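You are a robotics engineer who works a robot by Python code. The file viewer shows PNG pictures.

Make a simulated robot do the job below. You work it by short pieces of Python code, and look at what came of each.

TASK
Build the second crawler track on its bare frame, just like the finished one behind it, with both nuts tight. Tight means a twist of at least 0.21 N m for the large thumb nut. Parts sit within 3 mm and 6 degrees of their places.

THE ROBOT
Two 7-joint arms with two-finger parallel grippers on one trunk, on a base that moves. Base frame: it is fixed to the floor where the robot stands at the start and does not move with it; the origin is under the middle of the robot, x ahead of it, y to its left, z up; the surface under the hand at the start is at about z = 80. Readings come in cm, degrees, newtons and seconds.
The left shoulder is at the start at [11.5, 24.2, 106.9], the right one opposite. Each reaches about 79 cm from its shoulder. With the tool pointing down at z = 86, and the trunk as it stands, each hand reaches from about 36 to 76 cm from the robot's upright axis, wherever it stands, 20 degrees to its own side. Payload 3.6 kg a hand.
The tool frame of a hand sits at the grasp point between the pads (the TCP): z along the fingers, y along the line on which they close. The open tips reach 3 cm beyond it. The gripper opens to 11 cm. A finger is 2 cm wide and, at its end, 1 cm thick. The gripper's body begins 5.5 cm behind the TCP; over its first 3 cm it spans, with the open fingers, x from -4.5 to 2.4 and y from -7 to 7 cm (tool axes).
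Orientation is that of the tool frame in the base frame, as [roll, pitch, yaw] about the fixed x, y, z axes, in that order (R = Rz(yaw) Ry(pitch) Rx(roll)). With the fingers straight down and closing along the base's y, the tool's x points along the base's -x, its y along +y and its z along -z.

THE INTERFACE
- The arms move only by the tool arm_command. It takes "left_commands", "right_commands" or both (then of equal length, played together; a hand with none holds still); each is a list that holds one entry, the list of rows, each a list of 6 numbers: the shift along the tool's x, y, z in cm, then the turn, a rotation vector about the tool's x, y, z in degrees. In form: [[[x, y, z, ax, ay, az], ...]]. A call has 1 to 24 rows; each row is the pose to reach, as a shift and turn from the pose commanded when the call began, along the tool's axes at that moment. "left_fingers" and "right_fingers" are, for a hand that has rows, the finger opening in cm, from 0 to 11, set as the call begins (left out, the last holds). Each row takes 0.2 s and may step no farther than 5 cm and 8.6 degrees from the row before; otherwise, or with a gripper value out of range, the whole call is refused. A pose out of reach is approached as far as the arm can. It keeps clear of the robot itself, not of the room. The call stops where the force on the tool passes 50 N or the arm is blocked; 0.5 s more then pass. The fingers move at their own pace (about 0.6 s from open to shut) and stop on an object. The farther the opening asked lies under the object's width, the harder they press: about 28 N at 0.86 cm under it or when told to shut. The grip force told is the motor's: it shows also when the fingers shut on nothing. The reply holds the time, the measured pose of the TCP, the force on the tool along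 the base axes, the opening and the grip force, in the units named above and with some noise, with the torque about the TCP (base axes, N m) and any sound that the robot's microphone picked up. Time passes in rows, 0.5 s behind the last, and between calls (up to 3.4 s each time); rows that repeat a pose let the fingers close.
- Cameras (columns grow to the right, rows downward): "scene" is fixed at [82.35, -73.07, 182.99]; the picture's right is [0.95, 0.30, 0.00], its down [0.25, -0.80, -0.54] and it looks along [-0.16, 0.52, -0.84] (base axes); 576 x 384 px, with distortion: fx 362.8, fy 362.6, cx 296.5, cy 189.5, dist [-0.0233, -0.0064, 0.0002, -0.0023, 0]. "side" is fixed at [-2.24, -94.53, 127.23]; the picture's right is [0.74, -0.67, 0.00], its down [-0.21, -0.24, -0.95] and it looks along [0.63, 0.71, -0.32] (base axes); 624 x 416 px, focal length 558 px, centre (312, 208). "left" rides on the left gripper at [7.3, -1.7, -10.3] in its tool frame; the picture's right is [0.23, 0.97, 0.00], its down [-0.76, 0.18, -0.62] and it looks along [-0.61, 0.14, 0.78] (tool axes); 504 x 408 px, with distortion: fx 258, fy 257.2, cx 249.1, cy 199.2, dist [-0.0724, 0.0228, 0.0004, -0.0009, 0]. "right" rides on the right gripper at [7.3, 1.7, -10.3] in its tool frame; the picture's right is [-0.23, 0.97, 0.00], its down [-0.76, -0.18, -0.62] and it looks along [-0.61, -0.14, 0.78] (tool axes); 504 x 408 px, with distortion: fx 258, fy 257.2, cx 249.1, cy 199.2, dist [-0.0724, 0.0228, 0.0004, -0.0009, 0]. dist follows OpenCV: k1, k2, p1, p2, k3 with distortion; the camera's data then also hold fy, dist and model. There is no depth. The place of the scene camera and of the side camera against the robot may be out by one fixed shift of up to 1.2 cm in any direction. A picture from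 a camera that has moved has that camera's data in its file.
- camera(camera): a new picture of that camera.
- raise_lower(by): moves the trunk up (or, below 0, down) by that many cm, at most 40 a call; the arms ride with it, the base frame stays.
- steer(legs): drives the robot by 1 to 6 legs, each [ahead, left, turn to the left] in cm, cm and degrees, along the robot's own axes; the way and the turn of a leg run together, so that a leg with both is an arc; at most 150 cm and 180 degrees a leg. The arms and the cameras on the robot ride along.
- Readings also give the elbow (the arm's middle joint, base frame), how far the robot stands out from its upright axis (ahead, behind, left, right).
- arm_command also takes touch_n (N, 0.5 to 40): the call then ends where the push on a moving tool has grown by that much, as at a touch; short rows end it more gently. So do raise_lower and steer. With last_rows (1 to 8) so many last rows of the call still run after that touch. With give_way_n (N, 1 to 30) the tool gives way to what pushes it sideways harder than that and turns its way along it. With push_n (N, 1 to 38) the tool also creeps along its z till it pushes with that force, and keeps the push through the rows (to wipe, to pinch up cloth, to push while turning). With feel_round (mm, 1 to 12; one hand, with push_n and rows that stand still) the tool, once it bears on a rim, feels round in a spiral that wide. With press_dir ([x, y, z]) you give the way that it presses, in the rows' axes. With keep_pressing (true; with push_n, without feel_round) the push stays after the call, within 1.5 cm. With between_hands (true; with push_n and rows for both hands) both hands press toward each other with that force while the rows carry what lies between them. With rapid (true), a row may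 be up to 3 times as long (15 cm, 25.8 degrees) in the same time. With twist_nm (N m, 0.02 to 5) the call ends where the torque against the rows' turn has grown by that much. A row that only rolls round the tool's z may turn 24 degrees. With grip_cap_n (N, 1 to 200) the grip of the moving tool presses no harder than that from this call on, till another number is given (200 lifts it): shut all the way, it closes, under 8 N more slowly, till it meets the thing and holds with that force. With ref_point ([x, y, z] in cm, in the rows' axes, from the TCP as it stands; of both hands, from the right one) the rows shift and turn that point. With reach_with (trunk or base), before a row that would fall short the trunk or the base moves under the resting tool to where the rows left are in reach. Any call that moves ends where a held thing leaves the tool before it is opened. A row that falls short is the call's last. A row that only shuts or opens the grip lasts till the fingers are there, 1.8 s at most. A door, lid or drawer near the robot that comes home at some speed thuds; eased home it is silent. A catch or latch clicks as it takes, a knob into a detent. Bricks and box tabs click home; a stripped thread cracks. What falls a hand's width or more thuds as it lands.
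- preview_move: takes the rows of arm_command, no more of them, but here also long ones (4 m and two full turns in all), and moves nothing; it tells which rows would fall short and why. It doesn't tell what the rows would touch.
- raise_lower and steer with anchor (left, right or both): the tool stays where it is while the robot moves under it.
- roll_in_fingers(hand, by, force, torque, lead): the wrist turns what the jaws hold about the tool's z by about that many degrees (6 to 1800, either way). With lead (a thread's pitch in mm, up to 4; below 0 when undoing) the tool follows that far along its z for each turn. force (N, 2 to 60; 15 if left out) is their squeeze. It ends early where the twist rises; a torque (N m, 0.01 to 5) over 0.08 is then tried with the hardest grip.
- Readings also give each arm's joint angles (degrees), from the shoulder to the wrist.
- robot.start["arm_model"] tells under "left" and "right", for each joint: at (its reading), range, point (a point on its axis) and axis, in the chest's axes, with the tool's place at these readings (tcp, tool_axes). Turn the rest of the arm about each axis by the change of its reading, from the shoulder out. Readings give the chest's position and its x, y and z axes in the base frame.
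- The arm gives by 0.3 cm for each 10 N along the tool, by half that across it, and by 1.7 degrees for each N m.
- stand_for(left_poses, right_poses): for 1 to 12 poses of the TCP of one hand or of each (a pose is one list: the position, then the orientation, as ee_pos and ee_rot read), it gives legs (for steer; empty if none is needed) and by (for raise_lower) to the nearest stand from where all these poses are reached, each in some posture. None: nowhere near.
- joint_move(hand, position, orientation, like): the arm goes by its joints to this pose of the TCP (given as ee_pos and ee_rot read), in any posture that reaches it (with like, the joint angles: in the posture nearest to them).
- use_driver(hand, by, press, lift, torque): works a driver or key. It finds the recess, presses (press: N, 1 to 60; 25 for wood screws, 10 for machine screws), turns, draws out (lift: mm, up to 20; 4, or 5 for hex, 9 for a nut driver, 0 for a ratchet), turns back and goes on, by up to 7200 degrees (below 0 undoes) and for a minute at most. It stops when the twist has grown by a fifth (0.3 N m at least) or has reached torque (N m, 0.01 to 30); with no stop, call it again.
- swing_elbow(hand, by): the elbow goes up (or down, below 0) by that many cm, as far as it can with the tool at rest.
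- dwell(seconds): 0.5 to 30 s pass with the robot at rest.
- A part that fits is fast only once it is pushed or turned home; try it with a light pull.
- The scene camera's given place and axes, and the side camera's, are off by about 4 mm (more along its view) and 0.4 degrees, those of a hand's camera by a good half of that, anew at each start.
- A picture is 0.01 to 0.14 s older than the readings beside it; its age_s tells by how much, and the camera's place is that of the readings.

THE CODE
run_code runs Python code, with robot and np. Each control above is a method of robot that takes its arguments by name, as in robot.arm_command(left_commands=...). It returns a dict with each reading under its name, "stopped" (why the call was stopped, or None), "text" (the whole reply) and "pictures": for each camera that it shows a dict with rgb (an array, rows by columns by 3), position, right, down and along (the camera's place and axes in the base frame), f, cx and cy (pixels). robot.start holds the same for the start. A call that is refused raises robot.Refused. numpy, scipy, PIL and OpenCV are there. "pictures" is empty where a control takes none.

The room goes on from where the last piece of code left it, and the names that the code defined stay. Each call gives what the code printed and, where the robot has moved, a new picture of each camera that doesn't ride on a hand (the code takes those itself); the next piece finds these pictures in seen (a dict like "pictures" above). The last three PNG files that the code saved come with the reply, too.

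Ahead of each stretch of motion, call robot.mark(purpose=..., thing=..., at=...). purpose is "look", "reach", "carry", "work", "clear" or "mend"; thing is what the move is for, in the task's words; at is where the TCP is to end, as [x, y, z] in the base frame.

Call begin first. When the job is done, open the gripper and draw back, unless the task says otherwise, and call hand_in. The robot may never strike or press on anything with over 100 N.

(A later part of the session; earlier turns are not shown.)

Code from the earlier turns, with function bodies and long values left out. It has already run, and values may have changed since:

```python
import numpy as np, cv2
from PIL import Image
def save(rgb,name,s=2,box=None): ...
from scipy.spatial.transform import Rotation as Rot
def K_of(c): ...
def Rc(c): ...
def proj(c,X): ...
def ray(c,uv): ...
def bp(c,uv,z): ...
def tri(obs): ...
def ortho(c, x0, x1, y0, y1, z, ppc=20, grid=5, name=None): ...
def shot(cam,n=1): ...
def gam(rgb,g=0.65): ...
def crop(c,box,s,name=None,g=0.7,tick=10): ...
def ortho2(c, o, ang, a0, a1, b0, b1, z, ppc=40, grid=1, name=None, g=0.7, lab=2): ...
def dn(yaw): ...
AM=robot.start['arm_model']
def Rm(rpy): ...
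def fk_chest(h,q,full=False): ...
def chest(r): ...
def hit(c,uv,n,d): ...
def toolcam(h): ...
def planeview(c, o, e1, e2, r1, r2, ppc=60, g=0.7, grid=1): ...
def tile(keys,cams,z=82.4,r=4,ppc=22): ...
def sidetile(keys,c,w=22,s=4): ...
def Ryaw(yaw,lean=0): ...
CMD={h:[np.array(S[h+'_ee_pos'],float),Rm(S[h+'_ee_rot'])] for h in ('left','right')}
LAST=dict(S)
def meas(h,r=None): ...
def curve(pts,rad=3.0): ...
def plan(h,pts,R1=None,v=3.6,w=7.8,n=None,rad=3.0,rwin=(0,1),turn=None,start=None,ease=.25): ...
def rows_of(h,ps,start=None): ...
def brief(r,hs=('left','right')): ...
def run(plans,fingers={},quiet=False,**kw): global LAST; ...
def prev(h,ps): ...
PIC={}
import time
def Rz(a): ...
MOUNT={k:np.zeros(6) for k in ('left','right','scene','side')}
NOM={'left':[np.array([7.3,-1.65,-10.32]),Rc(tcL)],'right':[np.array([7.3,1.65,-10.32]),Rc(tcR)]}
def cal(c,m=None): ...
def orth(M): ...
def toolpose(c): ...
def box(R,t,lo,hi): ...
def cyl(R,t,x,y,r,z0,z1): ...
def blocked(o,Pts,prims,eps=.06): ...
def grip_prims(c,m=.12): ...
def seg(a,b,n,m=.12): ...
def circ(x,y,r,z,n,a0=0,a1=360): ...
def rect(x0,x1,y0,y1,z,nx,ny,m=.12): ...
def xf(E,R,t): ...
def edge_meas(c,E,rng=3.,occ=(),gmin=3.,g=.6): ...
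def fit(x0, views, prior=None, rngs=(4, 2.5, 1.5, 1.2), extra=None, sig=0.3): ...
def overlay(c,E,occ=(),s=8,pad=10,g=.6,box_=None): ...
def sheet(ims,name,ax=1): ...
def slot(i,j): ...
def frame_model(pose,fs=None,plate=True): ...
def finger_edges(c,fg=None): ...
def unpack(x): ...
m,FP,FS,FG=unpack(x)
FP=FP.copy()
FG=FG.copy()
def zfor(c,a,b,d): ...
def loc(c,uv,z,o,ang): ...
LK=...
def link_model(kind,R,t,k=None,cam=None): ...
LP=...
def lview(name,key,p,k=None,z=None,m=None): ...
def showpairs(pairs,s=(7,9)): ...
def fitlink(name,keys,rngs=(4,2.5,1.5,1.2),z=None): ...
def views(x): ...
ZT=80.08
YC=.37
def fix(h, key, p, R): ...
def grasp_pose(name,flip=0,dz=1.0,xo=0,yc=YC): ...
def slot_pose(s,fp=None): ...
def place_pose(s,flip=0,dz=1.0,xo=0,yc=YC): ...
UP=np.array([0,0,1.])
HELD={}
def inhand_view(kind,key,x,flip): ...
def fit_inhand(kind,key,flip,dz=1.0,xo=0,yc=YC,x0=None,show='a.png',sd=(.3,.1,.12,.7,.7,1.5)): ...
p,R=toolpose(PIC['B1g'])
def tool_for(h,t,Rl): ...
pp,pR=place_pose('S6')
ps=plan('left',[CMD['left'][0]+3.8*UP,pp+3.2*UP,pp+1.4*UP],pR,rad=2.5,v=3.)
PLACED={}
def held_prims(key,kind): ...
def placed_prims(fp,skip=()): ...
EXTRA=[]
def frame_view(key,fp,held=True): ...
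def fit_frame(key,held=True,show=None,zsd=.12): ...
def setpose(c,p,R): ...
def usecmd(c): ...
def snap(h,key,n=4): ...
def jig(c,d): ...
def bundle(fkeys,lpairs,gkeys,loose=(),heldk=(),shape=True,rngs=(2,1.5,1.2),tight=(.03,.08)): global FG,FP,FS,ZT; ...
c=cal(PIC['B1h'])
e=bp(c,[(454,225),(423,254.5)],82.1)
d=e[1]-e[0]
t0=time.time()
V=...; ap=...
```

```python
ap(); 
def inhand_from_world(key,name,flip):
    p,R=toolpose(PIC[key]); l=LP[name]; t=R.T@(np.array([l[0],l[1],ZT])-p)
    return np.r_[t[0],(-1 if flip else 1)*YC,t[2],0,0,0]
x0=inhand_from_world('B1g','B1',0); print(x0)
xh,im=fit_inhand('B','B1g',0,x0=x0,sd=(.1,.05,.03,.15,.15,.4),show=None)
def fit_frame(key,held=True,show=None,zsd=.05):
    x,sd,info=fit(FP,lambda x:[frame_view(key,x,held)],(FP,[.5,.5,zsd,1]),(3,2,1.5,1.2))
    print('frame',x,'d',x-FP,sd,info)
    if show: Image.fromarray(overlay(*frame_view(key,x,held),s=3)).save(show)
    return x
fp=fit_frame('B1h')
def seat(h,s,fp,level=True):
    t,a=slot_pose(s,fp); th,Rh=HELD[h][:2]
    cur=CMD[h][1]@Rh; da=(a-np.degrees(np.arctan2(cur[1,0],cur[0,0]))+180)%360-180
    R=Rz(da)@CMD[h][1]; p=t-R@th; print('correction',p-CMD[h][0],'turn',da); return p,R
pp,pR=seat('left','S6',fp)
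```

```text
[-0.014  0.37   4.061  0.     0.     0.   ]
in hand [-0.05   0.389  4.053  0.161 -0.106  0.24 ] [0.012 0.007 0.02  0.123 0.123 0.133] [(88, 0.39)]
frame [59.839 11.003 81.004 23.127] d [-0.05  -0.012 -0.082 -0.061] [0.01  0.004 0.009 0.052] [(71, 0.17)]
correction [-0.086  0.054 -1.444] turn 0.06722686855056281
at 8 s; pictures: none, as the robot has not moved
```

```python
def lower(h,pp,pR,over=.08,touch=6,step=.45,**kw):
    p0=CMD[h][0]; H=p0[2]-pp[2]+over; n=max(2,int(np.ceil(H/step)))
    ps=[(np.r_[pp[:2],p0[2]-H*(i+1)/n],pR) for i in range(n)]; ps+=[ps[-1]]*2
    r=run({h:ps},touch_n=touch,**kw)
    if r['stopped']: CMD[h]=[np.r_[pp[:2],meas(h)[0][2]],pR]
    print('height over seat',meas(h)[0][2]-pp[2]); return r
pp[:2]=pp[:2]*.7+.3*CMD['left'][0][:2]
r=lower('left',pp,pR)
c=snap('left','B1s'); crop(c,(170,70,350,240),6,'a.png',g=.7)
```

```text
left pos [53.39 14.67 85.24] rot [179.8, -0.2, 113.4] err [0. 0. 0.] F [-0.1, 0.1, 1.6] T [0.07, 0.04, -0.02] w 2.29 g 27.9 q [96.5, 34.6, -82.8, 100.1, 120.7, -114.5, 36.0]
t 9.3 stopped stopped in row 6 (left hand): the force on the tool changed by as much as was asked; the commanded pose now lies on the row's line, as far along as the tool got ["left joints allow a turn about the tool's z of: [230.0, -170.0]", "stopped in row 6 (left hand): the force on the tool changed by as much as was asked; the commanded pose now lies on the row's line, as far along as the tool got"]
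height over seat 0.18294163615946957
B1s cam-cmd [-0.088 -0.061  0.074] read-cmd [-0.063 -0.155  0.   ] tilt [ 0.085 -0.174 -0.062]
at 9 s; pictures: scene, side, a.png
```

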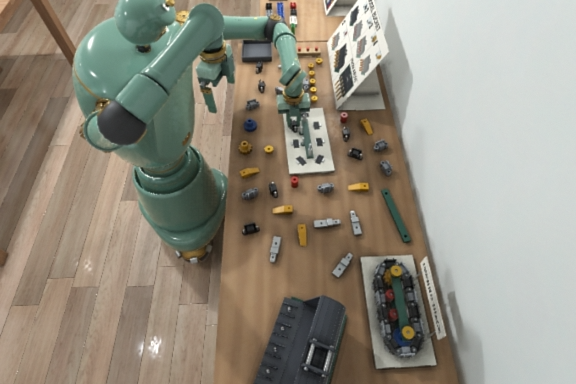

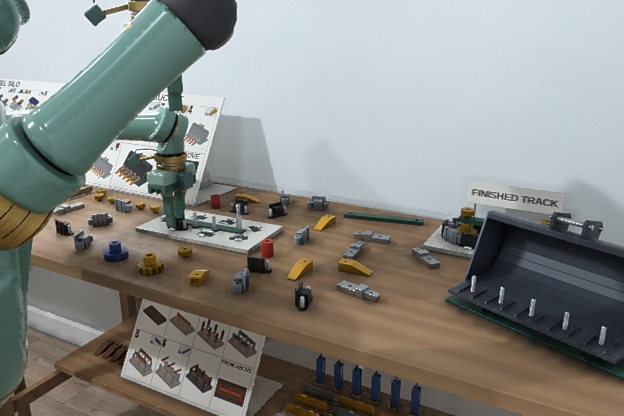

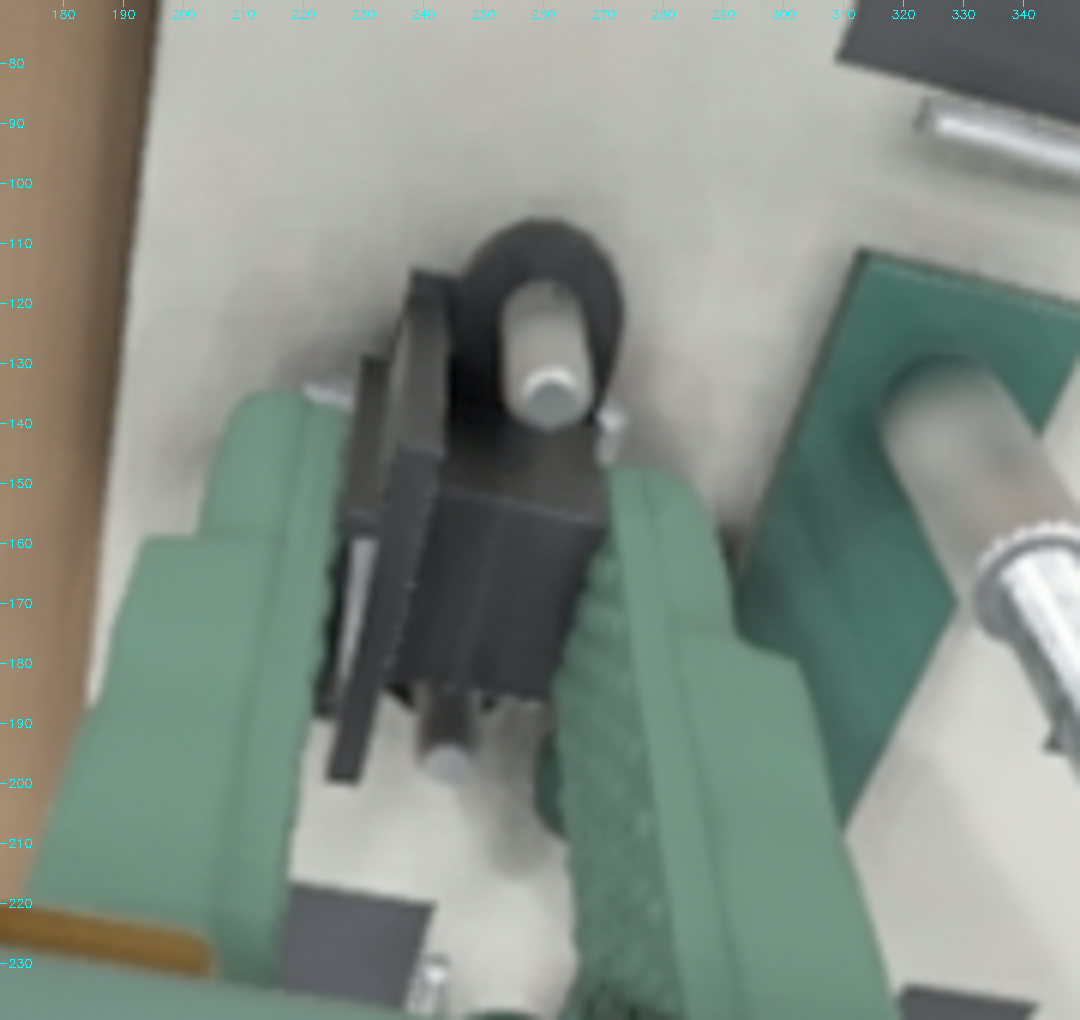

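```python
def seat_check(h,key,s,show=None):
    x,sd,info=fit(FP,lambda x:[frame_view(key,x,True)],(FP,[.5,.5,.5,1]),(4,2.5,1.5,1.2))
    t,a=slot_pose(s,x); p,R=toolpose(PIC[key]); th,Rh=HELD[h][:2]; cur=R@Rh
    print('frame d',x-FP,info,'link in slot (along,out,up)',Rz(a).T@(p+R@th-t),'yaw',(np.degrees(np.arctan2(cur[1,0],cur[0,0]))-a+180)%360-180)
    if show: Image.fromarray(overlay(*frame_view(key,x,True),s=3)).save(show)
    return x
x=seat_check('left','B1s','S6','a.png')
a=PIC['B1g']['rgb'].astype(int); b=PIC['B1s']['rgb'].astype(int)
sheet([crop(PIC['B1g'],(215,100,280,210),8,g=.5),crop(PIC['B1s'],(215,100,280,210),8,g=.5)],'b.png')
```

```text
frame d [-0.088 -0.029 -0.046 -0.019] [(70, 0.24)] link in slot (along,out,up) [-0.022 -0.063  0.147] yaw -0.041574805959953665
at 9 s; pictures: a.png, b.png
```

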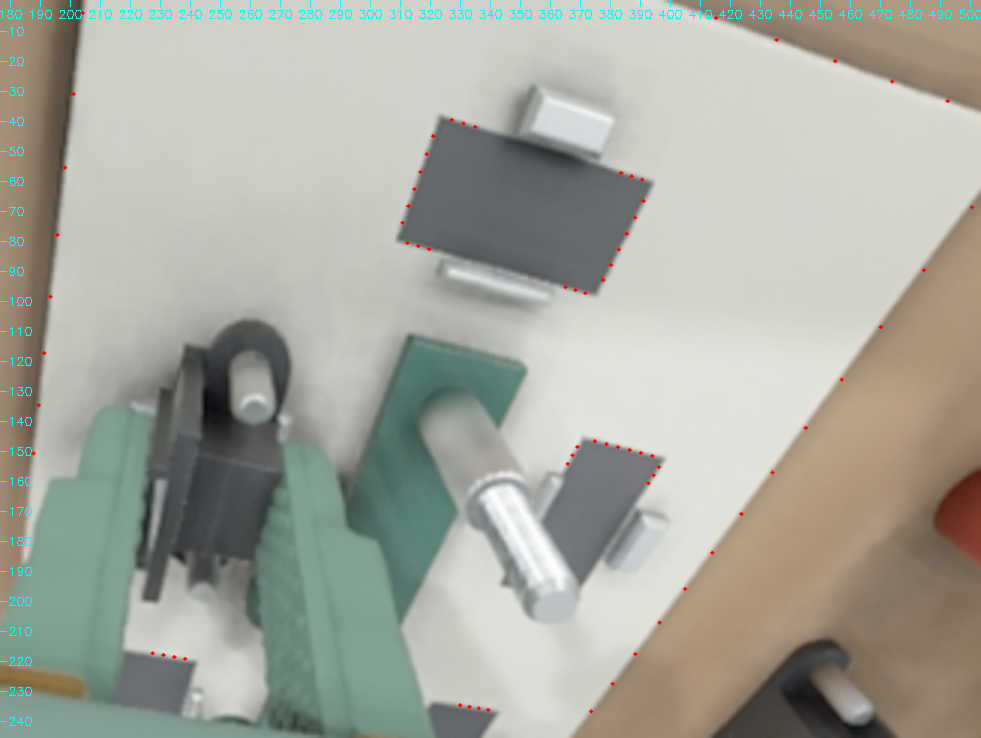

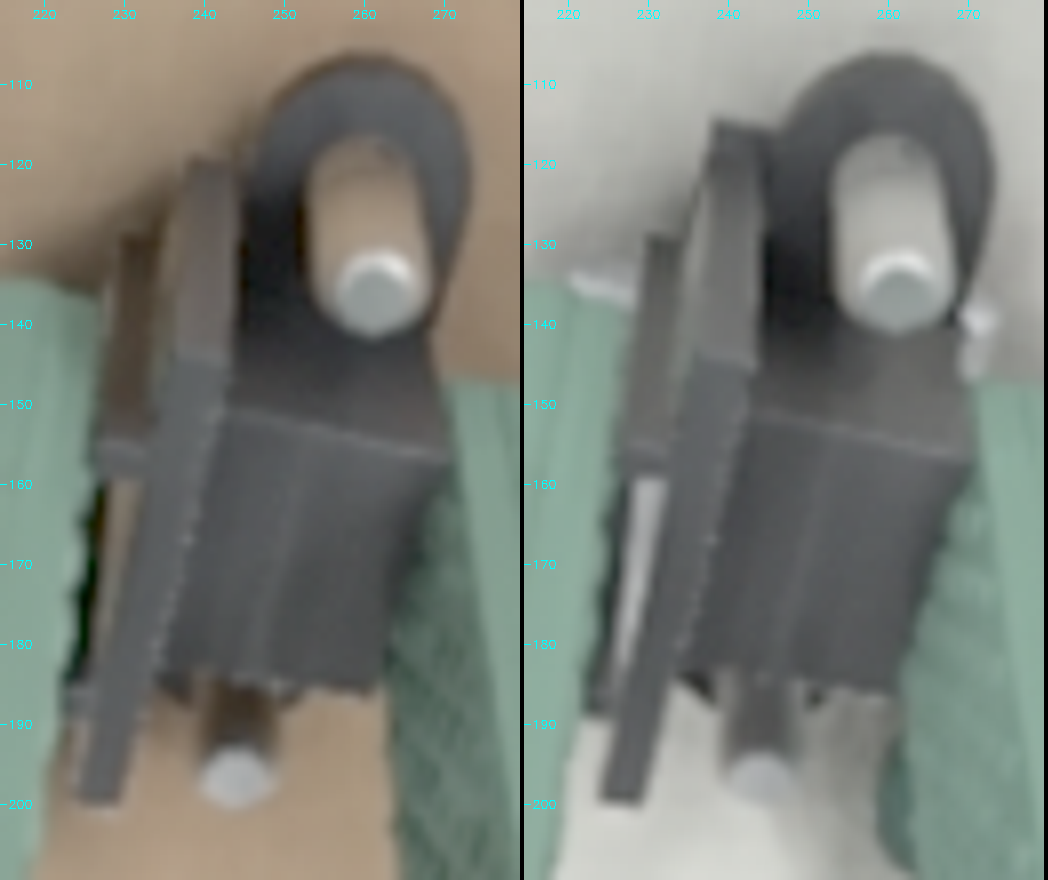

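```python
PLACED['S6']='B1'
off=np.array([-.03,-.04,.055]); CMD['left'][0]=np.r_[CMD['left'][0][:2]+off[:2],85.26]
FP=np.array([59.83,10.97,81.10,23.17]); ZT=80.02
for n in ('G1','G2','G3','B6'): LP[n]=[LP[n][0]+off[0],LP[n][1]+off[1],LP[n][2]]
VAR={'left':np.array([.02,.02,.04])**2,'right':np.array([.06,.06,.06])**2}
def kal(h,p):
    d=p-CMD[h][0]
    if np.abs(d).max()>.3: print('large pose error',d); return
    K=VAR[h]/(VAR[h]+.06**2); CMD[h][0]=CMD[h][0]+K*d; VAR[h]=VAR[h]*(1-K)
def go(h,ps,w=None,free=True,**kw):
    r=run({h:ps},{} if w is None else {h:w},**kw); VAR[h]=VAR[h]+.008**2
    if r['stopped']: VAR[h]=np.full(3,.06**2)
    elif free: kal(h,meas(h)[0])
    return r
def grip(h,w,**kw): return go(h,[tuple(CMD[h])],w,free=False,**kw)
def snap(h,key,n=4,free=True):
    c=shot(h,n); c['hand']=h; c['_cache']={}; PIC[key]=c
    if h in CMD:
        c['raw']=toolpose(c); c['tcp']=meas(h)
        if free: kal(h,c['raw'][0])
        c['cmd']=[CMD[h][0].copy(),CMD[h][1].copy()]; c['w']=LAST[h+'_gripper_width']; c['q']=LAST[h+'_joint angles']; c['chest']=chest(LAST)
        usecmd(c); print(key,'cam-cmd',c['raw'][0]-c['cmd'][0],'read-cmd',c['tcp'][0]-c['cmd'][0],'tilt',np.degrees(Rot.from_matrix(c['raw'][1]@c['cmd'][1].T).as_rotvec()))
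    return c
def lower(h,pp,pR,over=0,touch=6,step=.45,**kw):
    p0=CMD[h][0].copy(); H=p0[2]-pp[2]+over; n=max(2,int(np.ceil(H/step)))
    ps=[(np.r_[pp[:2],p0[2]-H*(i+1)/n],pR) for i in range(n)]; ps+=[ps[-1]]
    r=run({h:ps},touch_n=touch,**kw)
    if r['stopped']: CMD[h]=[np.r_[pp[:2],meas(h)[0][2]],pR]; VAR[h]=VAR[h]+np.array([.02,.02,.06])**2
    print('height over seat',meas(h)[0][2]-pp[2]); return r
def mark(purpose,thing,at): robot.mark(purpose=purpose,thing=thing,at=[round(float(v),1) for v in at])
LP['B2']=[33.9,31.9,112]; LP['B3']=[28.8,42.5,-80]
ims=[overlay(*lview(n,'S0',LP[n]),s=16,pad=6) for n in ('B1','B2','B3','G1','G2')]; sheet(ims,'a.png')
```

```text
at 9 s; pictures: a.png
```

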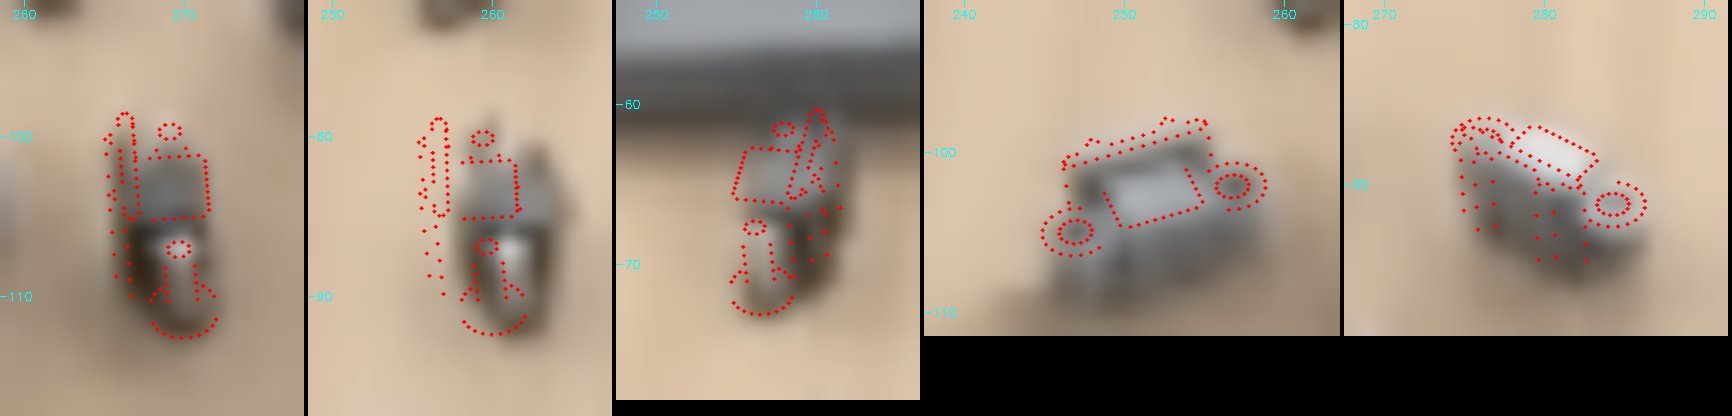

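```python
LP['B2']=[34.55,32.1,112]; LP['B3']=[29.0,42.55,-80]
def to_part(h,name,flip,w=4.2,lift=3.6,via=(),hover=4.6,thing=None,turn=None,rwin=(.15,.9),dz=1.0,xo=0,yc=YC,go_=True):
    gp,gR=grasp_pose(name,flip,dz,xo,yc)
    pts=([CMD[h][0]+lift*UP] if lift else [])+[np.array(v,float) for v in via]+[gp+(hover+.8)*UP,gp+hover*UP]
    ps=plan(h,pts,gR,rwin=rwin,turn=turn); t=prev(h,ps); print(len(ps),t)
    if not t.startswith('every') or not go_: return None
    mark('reach',thing or ('black' if name[0]=='B' else 'grey')+' track link',gp)
    go(h,ps,w); c=snap(h,name+'a'); return c
mark('clear','black track link',CMD['left'][0]+3.6*UP)
grip('left',3.6)
c=to_part('left','B2',0,lift=4.2)
fitlink('B2',['B2a'],(6,4,2.5,1.5,1.2)); sheet([overlay(*lview('B2','B2a',LP['B2']),s=7),np.array(Image.fromarray(gam(c['rgb'][:280])).resize((1008,560)))],'a.png')
```

```text
left pos [53.41 14.67 85.19] rot [179.8, -0.2, 113.4] err [-0.01 -0.11 -0.07] F [-0.8, -0.6, 0.9] T [-0.01, 0.0, 0.03] w 3.57 g 0.1 q [96.4, 34.6, -82.8, 100.0, 120.7, -114.5, 35.9]
t 10.0 stopped None ["left joints allow a turn about the tool's z of: [230.0, -170.0]"]
11 every row is in reach
left pos [34.56 32.06 88.62] rot [179.8, -0.2, 111.8] err [0.35 0.1  0.03] F [0.8, 0.2, -0.2] T [-0.03, -0.05, 0.0] w 4.2 g 0.1 q [98.3, 85.3, -80.8, 143.9, 127.8, -112.0, 26.9]
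t 12.7 stopped None ["left joints allow a turn about the tool's z of: [0.0, 0.0]"]
large pose error [0.353 0.099 0.03 ]
B2a cam-cmd [ 0.193 -0.075  0.007] read-cmd [0.325 0.11  0.027] tilt [ 0.028 -0.316 -0.126]
B2 [ 34.513  31.99  100.917] [0.004 0.005 0.133] [(117, 0.22)]
at 13 s; pictures: scene, side, a.png
```

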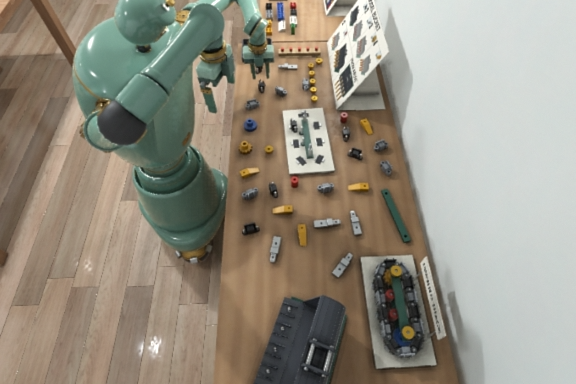

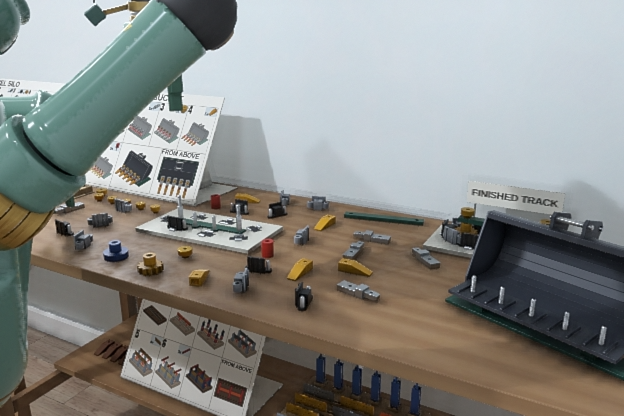

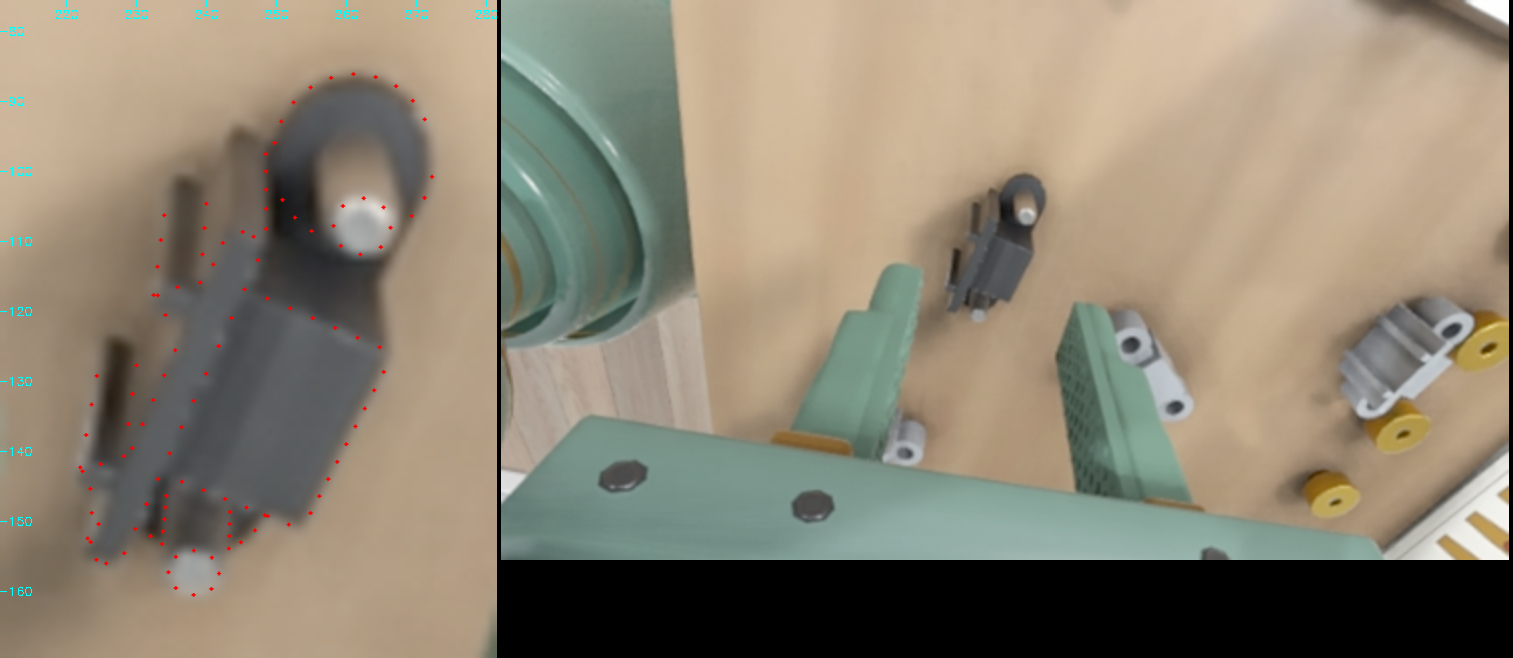

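```python
c=PIC['B2a']; CMD['left'][0]=CMD['left'][0]-np.array([.025,-.01,0])
pm=(c['raw'][0]+c['tcp'][0])/2; setpose(c,pm,c['cmd'][1]); print(pm)
LP['B2'][0]+=.26; fitlink('B2',['B2a'])
print(LP['G3']); old=list(LP['G3']); fitlink('G3',['B2a']); LP['G3']=old
def ik_ok(h,p,R,ch=None):
    cp,cR=ch or chest(LAST); sh=cp+cR@np.array(AM[h]['point'][1]); wr=np.array(p)-R[:,2]*19.0
    return np.linalg.norm(wr-sh)
print(ik_ok('left',pm,c['cmd'][1]))
gp,gR=grasp_pose('B2'); print(gp,ik_ok('left',gp,gR))
for n,f in (('B3',1),('G1',0),('G2',0),('G3',0)): print(n,ik_ok('left',*grasp_pose(n,f)))
print(LAST['text'])
```

```text
[34.494 31.968 88.61 ]
B2 [ 34.775  32.002 100.942] [0.004 0.005 0.134] [(117, 0.24)]
[np.float64(51.47069422237443), np.float64(38.281757254893115), np.float64(103.825950854207)]
G3 [ 51.443  38.306 104.34 ] [0.006 0.005 0.195] [(110, 0.19)]
24.35693048725586
[34.412 31.931 83.99 ] 24.574988013233572
B3 26.006584056310274
G1 23.823823836472627
G2 32.273257698753255
G3 42.27004316956113
time: 12.7
left_ee_pos: [34.56, 32.06, 88.62]
left_ee_rot: [179.8, -0.2, 111.8]
left_force: [0.8, 0.2, -0.2]
left_torque: [-0.03, -0.05, 0.0]
left_gripper_width: 4.2
left_grip_force: 0.1
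left_joint angles: [98.3, 85.3, -80.8, 143.9, 127.8, -112.0, 26.9]
left_elbow: [16.86, 54.77, 107.05]
right_ee_pos: [40.52, -7.51, 115.43]
right_ee_rot: [-179.9, -0.1, -180.0]
right_force: [0.9, 0.1, 0.3]
right_torque: [0.02, 0.0, -0.01]
right_gripper_width: 11.0
right_grip_force: 0.1
right_joint angles: [149.1, 24.8, -90.0, 99.4, -91.4, 125.3, -145.3]
right_elbow: [32.62, -34.69, 127.07]
left joints allow a turn about the tool's z of: [0.0, 0.0]
trunk travel left (down, up): [-18.8, 57.5]
robot x, y, heading: [0.32, -0.11, -0.0]
stands out: [46.3, 27.2, 61.5, 40.3]
chest position: [9.55, 0.05, 107.42]
chest axes: [[0.9639, 0.0, -0.2662], [0.0, 1.0, -0.0001], [0.2662, 0.0001, 0.9639]]
at 13 s; pictures: none, as the robot has not moved
```

```python
def pick(h,name,flip,dz=1.0,xo=0,yc=YC,w=0,**kw):
    gp,gR=grasp_pose(name,flip,dz,xo,yc); H=CMD[h][0][2]-gp[2]
    ps=plan(h,[gp+H*.6*UP,gp],gR,n=6,rwin=(0,.55),rad=1.2)
    go(h,ps,quiet=True); grip(h,w,**kw); snap(h,name+'g')
    x0=inhand_from_world(name+'g',name,flip); x0[1]=(-1 if flip else 1)*yc; print(x0)
    return fit_inhand(name[0],name+'g',flip,x0=x0,sd=(.1,.06,.03,.15,.15,.5),show=None)
def carry(h,name,s,lift=4.3,via=(),hover=1.4,high=3.2,turn=None,rwin=(.12,.85),v=3.2):
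    t,a=slot_pose(s); pp,pR=tool_for(h,t,Rz(a))
    pR=Ryaw(np.degrees(np.arctan2(pR[1,0],pR[0,0])))
    ps=plan(h,[CMD[h][0]+lift*UP]+[np.array(x,float) for x in via]+[pp+high*UP,pp+hover*UP],pR,rad=2.5,v=v,rwin=rwin,turn=turn)
    t=prev(h,ps); print(len(ps),t)
    if not t.startswith('every'): return None
    mark('carry',('black' if name[0]=='B' else 'grey')+' track link',pp); go(h,ps); return snap(h,name+'h')
xh,im=pick('left','B2',0)
if abs(LAST['left_gripper_width']-2.29)<.08:
    c=carry('left','B2','S0')
    if c: fp=fit_frame('B2h',show='b.png'); pp,pR=seat('left','S0',fp)
Image.fromarray(im).save('a.png')
```

```text
left pos [34.51 32.   83.99] rot [179.8, -0.2, 100.9] err [ 0.08  0.06 -0.01] F [0.3, -0.6, -0.2] T [-0.02, 0.03, -0.02] w 2.28 g 27.9 q [90.3, 84.7, -84.3, 143.4, 113.7, -103.4, 12.2]
t 15.5 stopped None ["left joints allow a turn about the tool's z of: [180.0, -160.0]"]
B2g cam-cmd [ 0.061  0.046 -0.026] read-cmd [ 0.074  0.051 -0.003] tilt [ 0.272 -0.17   0.003]
[-0.013  0.37   3.973  0.     0.     0.   ]
in hand [ 0.027  0.407  3.954  0.188 -0.091  0.109] [0.012 0.007 0.02  0.125 0.125 0.138] [(87, 0.24)]
19 every row is in reach
left pos [55.21 21.89 86.53] rot [179.8, -0.2, 23.5] err [0.09 0.01 0.08] F [0.6, 0.2, -0.5] T [0.02, -0.01, 0.0] w 2.28 g 27.7 q [89.5, 42.1, -70.5, 98.5, 122.7, -124.2, -59.8]
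t 19.6 stopped None ["left joints allow a turn about the tool's z of: [130.0, -260.0]"]
B2h cam-cmd [0.061 0.063 0.055] read-cmd [ 0.068 -0.001  0.052] tilt [-0.068 -0.217  0.227]
frame [59.798 10.971 81.154 23.022] d [-0.032  0.001  0.054 -0.148] [0.004 0.006 0.007 0.03 ] [(97, 0.11)]
correction [-0.012 -0.006 -1.37 ] turn -0.1484036208211137
at 20 s; pictures: scene, side, b.png, a.png
```

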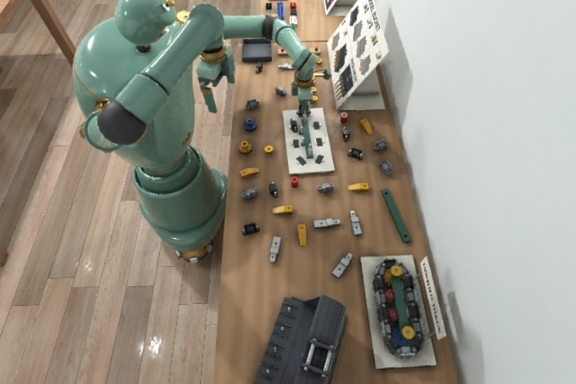

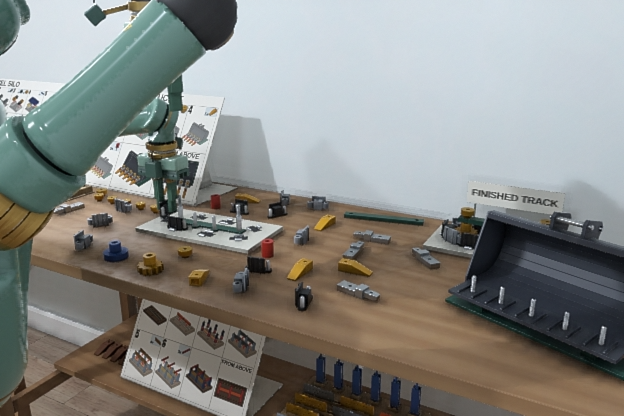

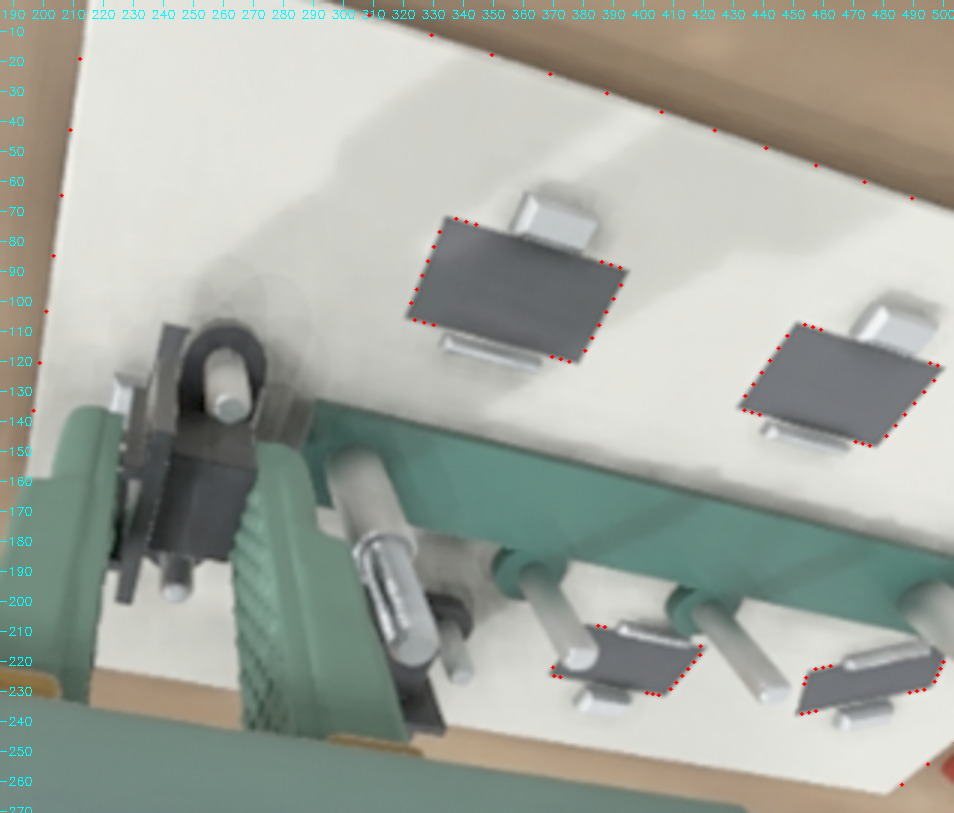

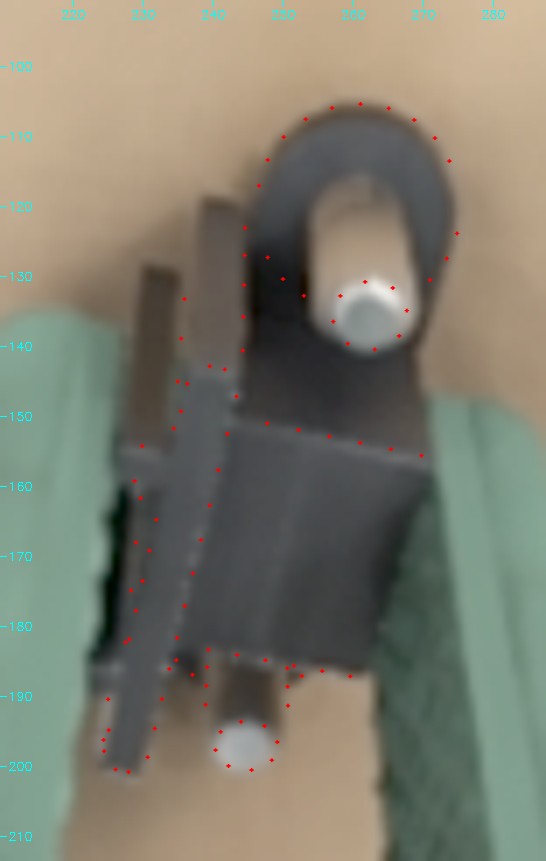

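```python
RV={'left':.2**2,'right':.1**2}
def kalR(h,R):
    d=Rot.from_matrix(CMD[h][1].T@R).as_rotvec()
    if np.degrees(np.linalg.norm(d))>.8: print('large turn error',np.degrees(d)); return
    K=RV[h]/(RV[h]+.1**2); CMD[h][1]=CMD[h][1]@Rot.from_rotvec(K*d).as_matrix(); RV[h]*=(1-K)
def go(h,ps,w=None,free=True,**kw):
    r=run({h:ps},{} if w is None else {h:w},**kw); VAR[h]=VAR[h]+.012**2; RV[h]+=.02**2
    if r['stopped']: VAR[h]=np.full(3,.06**2); RV[h]=.1**2
    elif free: kal(h,meas(h)[0]); kalR(h,meas(h)[1])
    return r
def lower(h,pp,pR,over=0,touch=6,step=.45,**kw):
    p0=CMD[h][0].copy(); H=p0[2]-pp[2]+over; n=max(2,int(np.ceil(H/step)))
    ps=[(np.r_[pp[:2],p0[2]-H*(i+1)/n],pR) for i in range(n)]; ps+=[ps[-1]]
    r=run({h:ps},touch_n=touch,**kw)
    if r['stopped']: CMD[h]=[np.r_[pp[:2],meas(h)[0][2]],pR]; VAR[h]=VAR[h]+np.array([.04,.04,.06])**2; RV[h]+=.15**2
    print('height over seat',meas(h)[0][2]-pp[2]); return r
r=lower('left',pp,pR)
c=snap('left','B2s'); x=seat_check('left','B2s','S0'); crop(c,(170,70,350,240),5,'a.png',g=.7)
c=cal(PIC['B2h']); 
def toframe(X,fp=None): fp=FP if fp is None else fp; return (np.array(X)-fp[:3])@Rz(fp[3])
for z in (84.2,84.5,84.8): print(z,toframe(bp(c,[(379,218.5),(442.5,230.7)],z),fp).ravel())
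print(toframe(bp(c,[(362.5,191),(420,203.5)],81.55),fp).ravel())
crop(PIC['B2h'],(290,140,460,245),9,'b.png',g=1.1,tick=5)
```

```text
left pos [55.19 21.91 85.08] rot [179.8, -0.1, 23.0] err [ 0.06  0.03 -0.03] F [0.5, -0.4, 0.8] T [-0.04, 0.0, -0.01] w 2.28 g 27.8 q [87.5, 42.0, -70.1, 98.3, 120.4, -123.0, -61.4]
t 20.9 stopped None ["left joints allow a turn about the tool's z of: [130.0, -260.0]"]
height over seat -0.028028689018242403
B2s cam-cmd [-0.016  0.021  0.088] read-cmd [ 0.062  0.023 -0.042] tilt [-0.228 -0.17  -0.04 ]
frame d [ 0.023  0.005 -0.007  0.164] [(80, 0.12)] link in slot (along,out,up) [0.01  0.02  0.075] yaw -0.3120673356409611
84.2 [-2.093  2.168  3.046 -2.108 -3.129  3.046]
84.5 [-1.869  2.439  3.346 -1.884 -2.731  3.346]
84.8 [-1.645  2.71   3.646 -1.66  -2.333  3.646]
[-1.843  2.543  0.396 -1.871 -2.619  0.396]
at 21 s; pictures: scene, side, a.png, b.png
```

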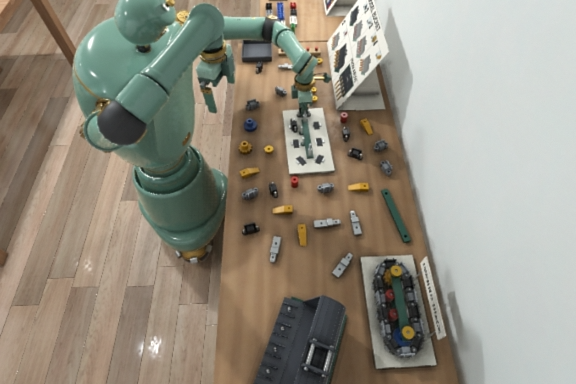

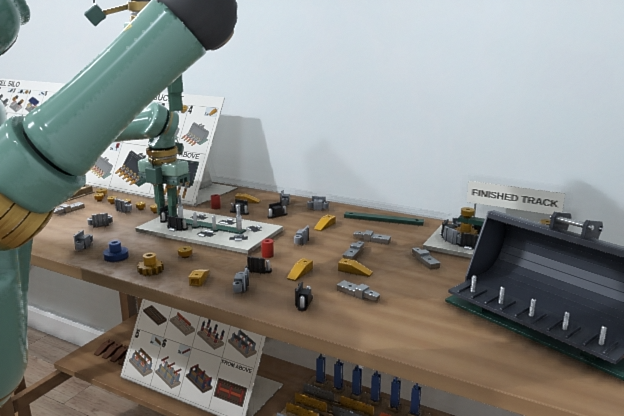

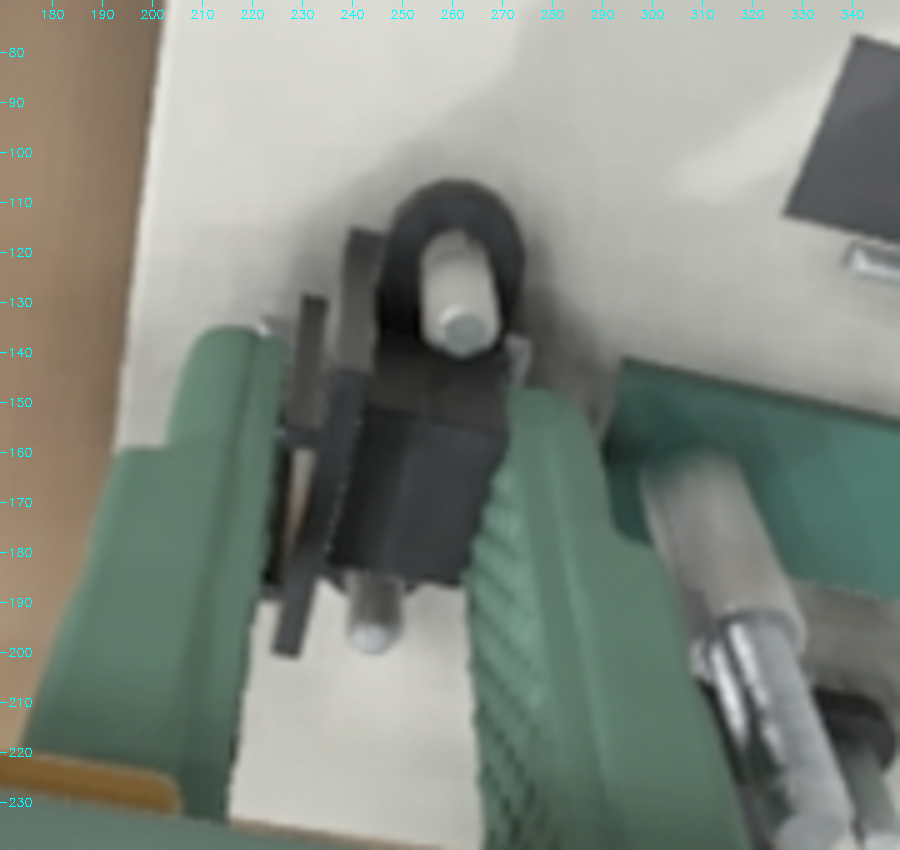

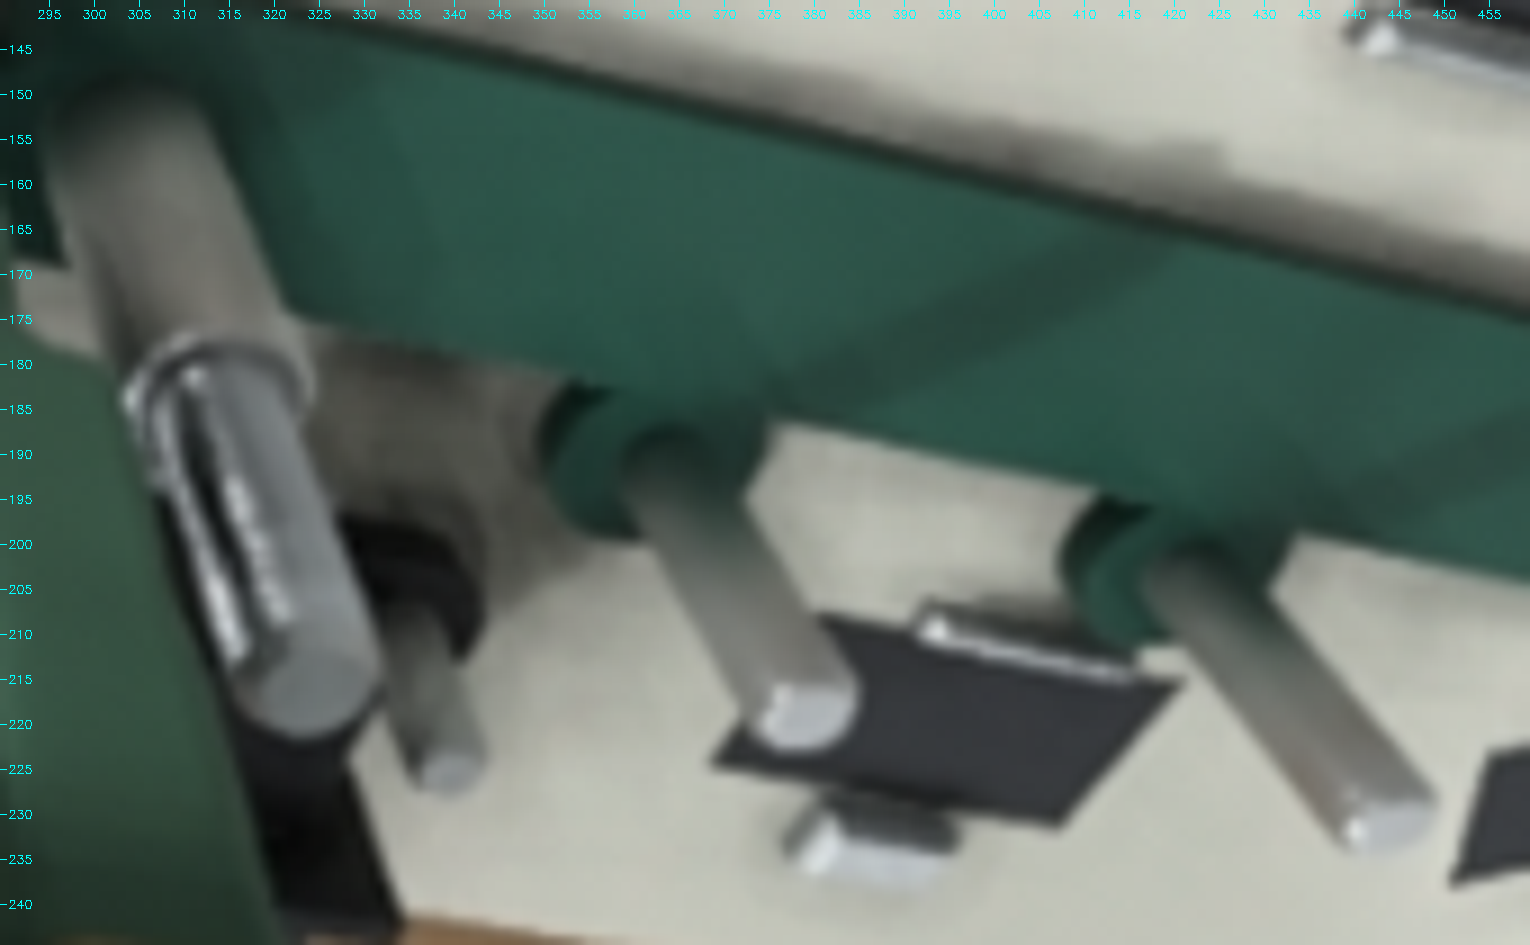

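```python
PLACED['S0']='B2'
def pick(h,name,flip,dz=1.0,xo=0,yc=YC,w=0,wo=None,**kw):
    gp,gR=grasp_pose(name,flip,dz,xo,yc); H=CMD[h][0][2]-gp[2]
    ps=plan(h,[gp+H*.6*UP,gp],gR,n=6,rwin=(0,.55),rad=1.2)
    go(h,ps,wo,quiet=True); grip(h,w,**kw); snap(h,name+'g')
    x0=inhand_from_world(name+'g',name,flip); x0[1]=(-1 if flip else 1)*yc; print(x0)
    return fit_inhand(name[0],name+'g',flip,x0=x0,sd=(.1,.06,.03,.15,.15,.5),show=None)
def look_link(name,rngs=(6,4,2.5,1.5,1.2),out='a.png'):
    fitlink(name,[name+'a'],rngs); c=PIC[name+'a']
    sheet([overlay(*lview(name,name+'a',LP[name]),s=7),np.array(Image.fromarray(gam(c['rgb'][:280])).resize((1008,560)))],out)
mark('clear','black track link',CMD['left'][0]+3.6*UP)
grip('left',3.0)
c=to_part('left','B3',1,w=None,lift=4.4)
look_link('B3')
```

```text
left pos [55.14 21.88 85.22] rot [179.8, -0.1, 23.0] err [ 0.01 -0.01  0.1 ] F [-0.2, -0.1, -0.6] T [0.0, 0.0, 0.01] w 3.0 g 0.2 q [87.5, 42.0, -70.2, 98.5, 120.5, -123.0, -61.2]
t 21.5 stopped None ["left joints allow a turn about the tool's z of: [130.0, -260.0]"]
18 every row is in reach
left pos [29.37 42.5  88.66] rot [179.7, -0.1, 99.9] err [ 0.01 -0.11  0.07] F [-0.5, 0.5, -1.0] T [-0.04, 0.03, -0.01] w 3.0 g 0.0 q [95.4, 111.9, -80.3, 141.2, 125.7, -105.5, -17.3]
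t 25.4 stopped None ["left joints allow a turn about the tool's z of: [190.0, -200.0]"]
B3a cam-cmd [0.045 0.011 0.05 ] read-cmd [-0.002 -0.098  0.049] tilt [ 0.01  -0.104  0.043]
B3 [ 29.056  42.371 -81.949] [0.004 0.005 0.127] [(114, 0.22)]
at 25 s; pictures: scene, side, a.png
```

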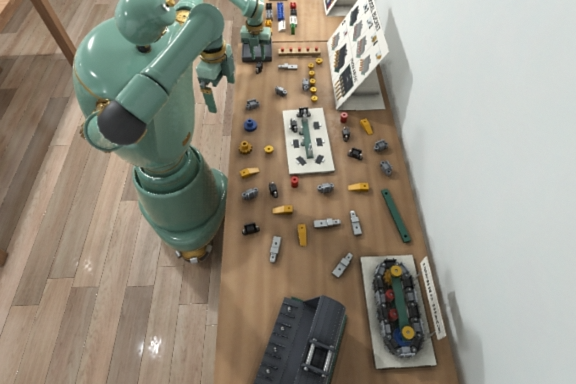

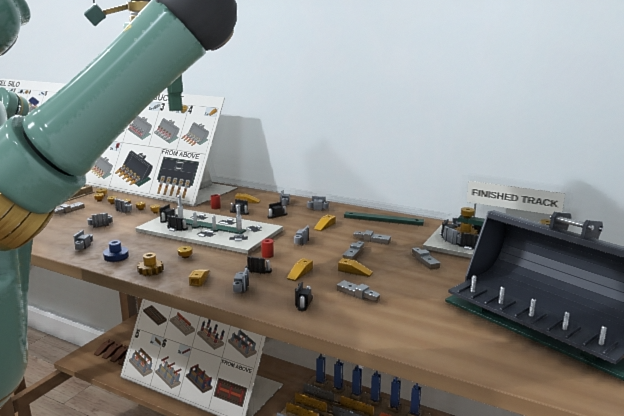

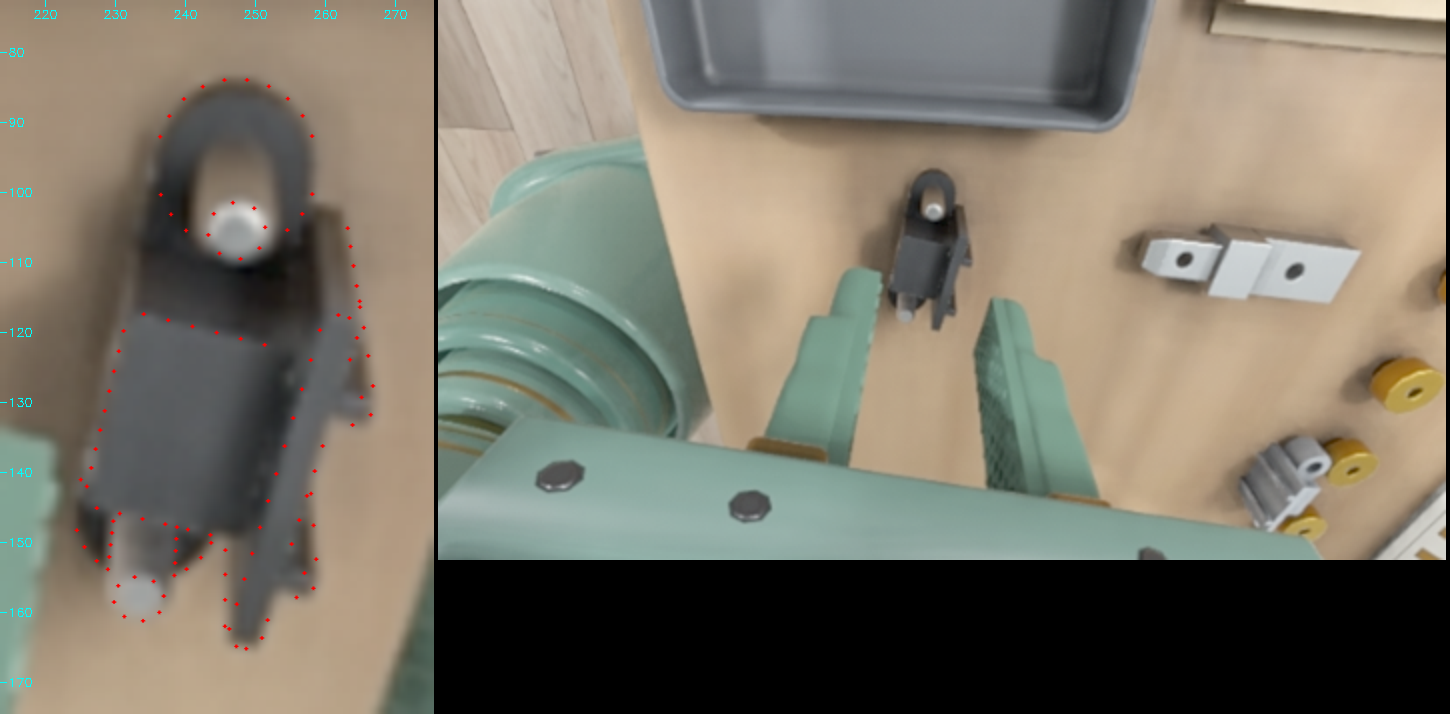

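```python
def fw(a,b,z): return np.r_[FP[:2]+(Rz(FP[3])@np.array([a,b,0]))[:2],z]
FP=np.array([59.83,10.98,81.14,23.15])
xh,im=pick('left','B3',1,wo=3.8)
Image.fromarray(im).save('a.png')
if abs(LAST['left_gripper_width']-2.29)<.08:
    c=carry('left','B3','S1',lift=5,via=[fw(4.6,13,89.6)],high=3.6)
    if c: fp=fit_frame('B3h',show='b.png'); pp,pR=seat('left','S1',fp)
```

```text
left pos [29.45 42.55 84.01] rot [-179.9, -0.1, 98.0] err [0.02 0.11 0.02] F [0.0, 0.8, -0.5] T [0.01, -0.01, -0.01] w 2.29 g 27.5 q [93.3, 110.2, -89.9, 140.7, 112.4, -95.3, -22.2]
t 27.7 stopped None ["left joints allow a turn about the tool's z of: [150.0, -200.0]"]
B3g cam-cmd [-0.029 -0.113 -0.056] read-cmd [0.029 0.13  0.026] tilt [ 0.032 -0.181  0.042]
[-0.001 -0.37   3.964  0.     0.     0.   ]
in hand [-0.012 -0.4    3.935  0.118 -0.041  0.04 ] [0.011 0.006 0.018 0.122 0.122 0.126] [(84, 0.17)]
20 every row is in reach
left pos [61.54 18.28 86.62] rot [-179.9, 0.0, 113.5] err [0.03 0.05 0.14] F [-0.1, -0.1, -0.9] T [-0.01, 0.01, -0.04] w 2.29 g 28.0 q [97.9, 30.2, -80.4, 77.8, 121.0, -115.7, 18.7]
t 32.0 stopped None ["left joints allow a turn about the tool's z of: [210.0, -180.0]"]
B3h cam-cmd [-0.001 -0.007 -0.04 ] read-cmd [0.029 0.041 0.127] tilt [ 0.007 -0.065  0.205]
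frame [59.844 10.796 81.072 22.988] d [ 0.014 -0.184 -0.068 -0.162] [0.011 0.021 0.011 0.081] [(24, 0.07)]
correction [ 0.038 -0.189 -1.486] turn -0.27060324720412154
at 32 s; pictures: scene, side, a.png, b.png
```

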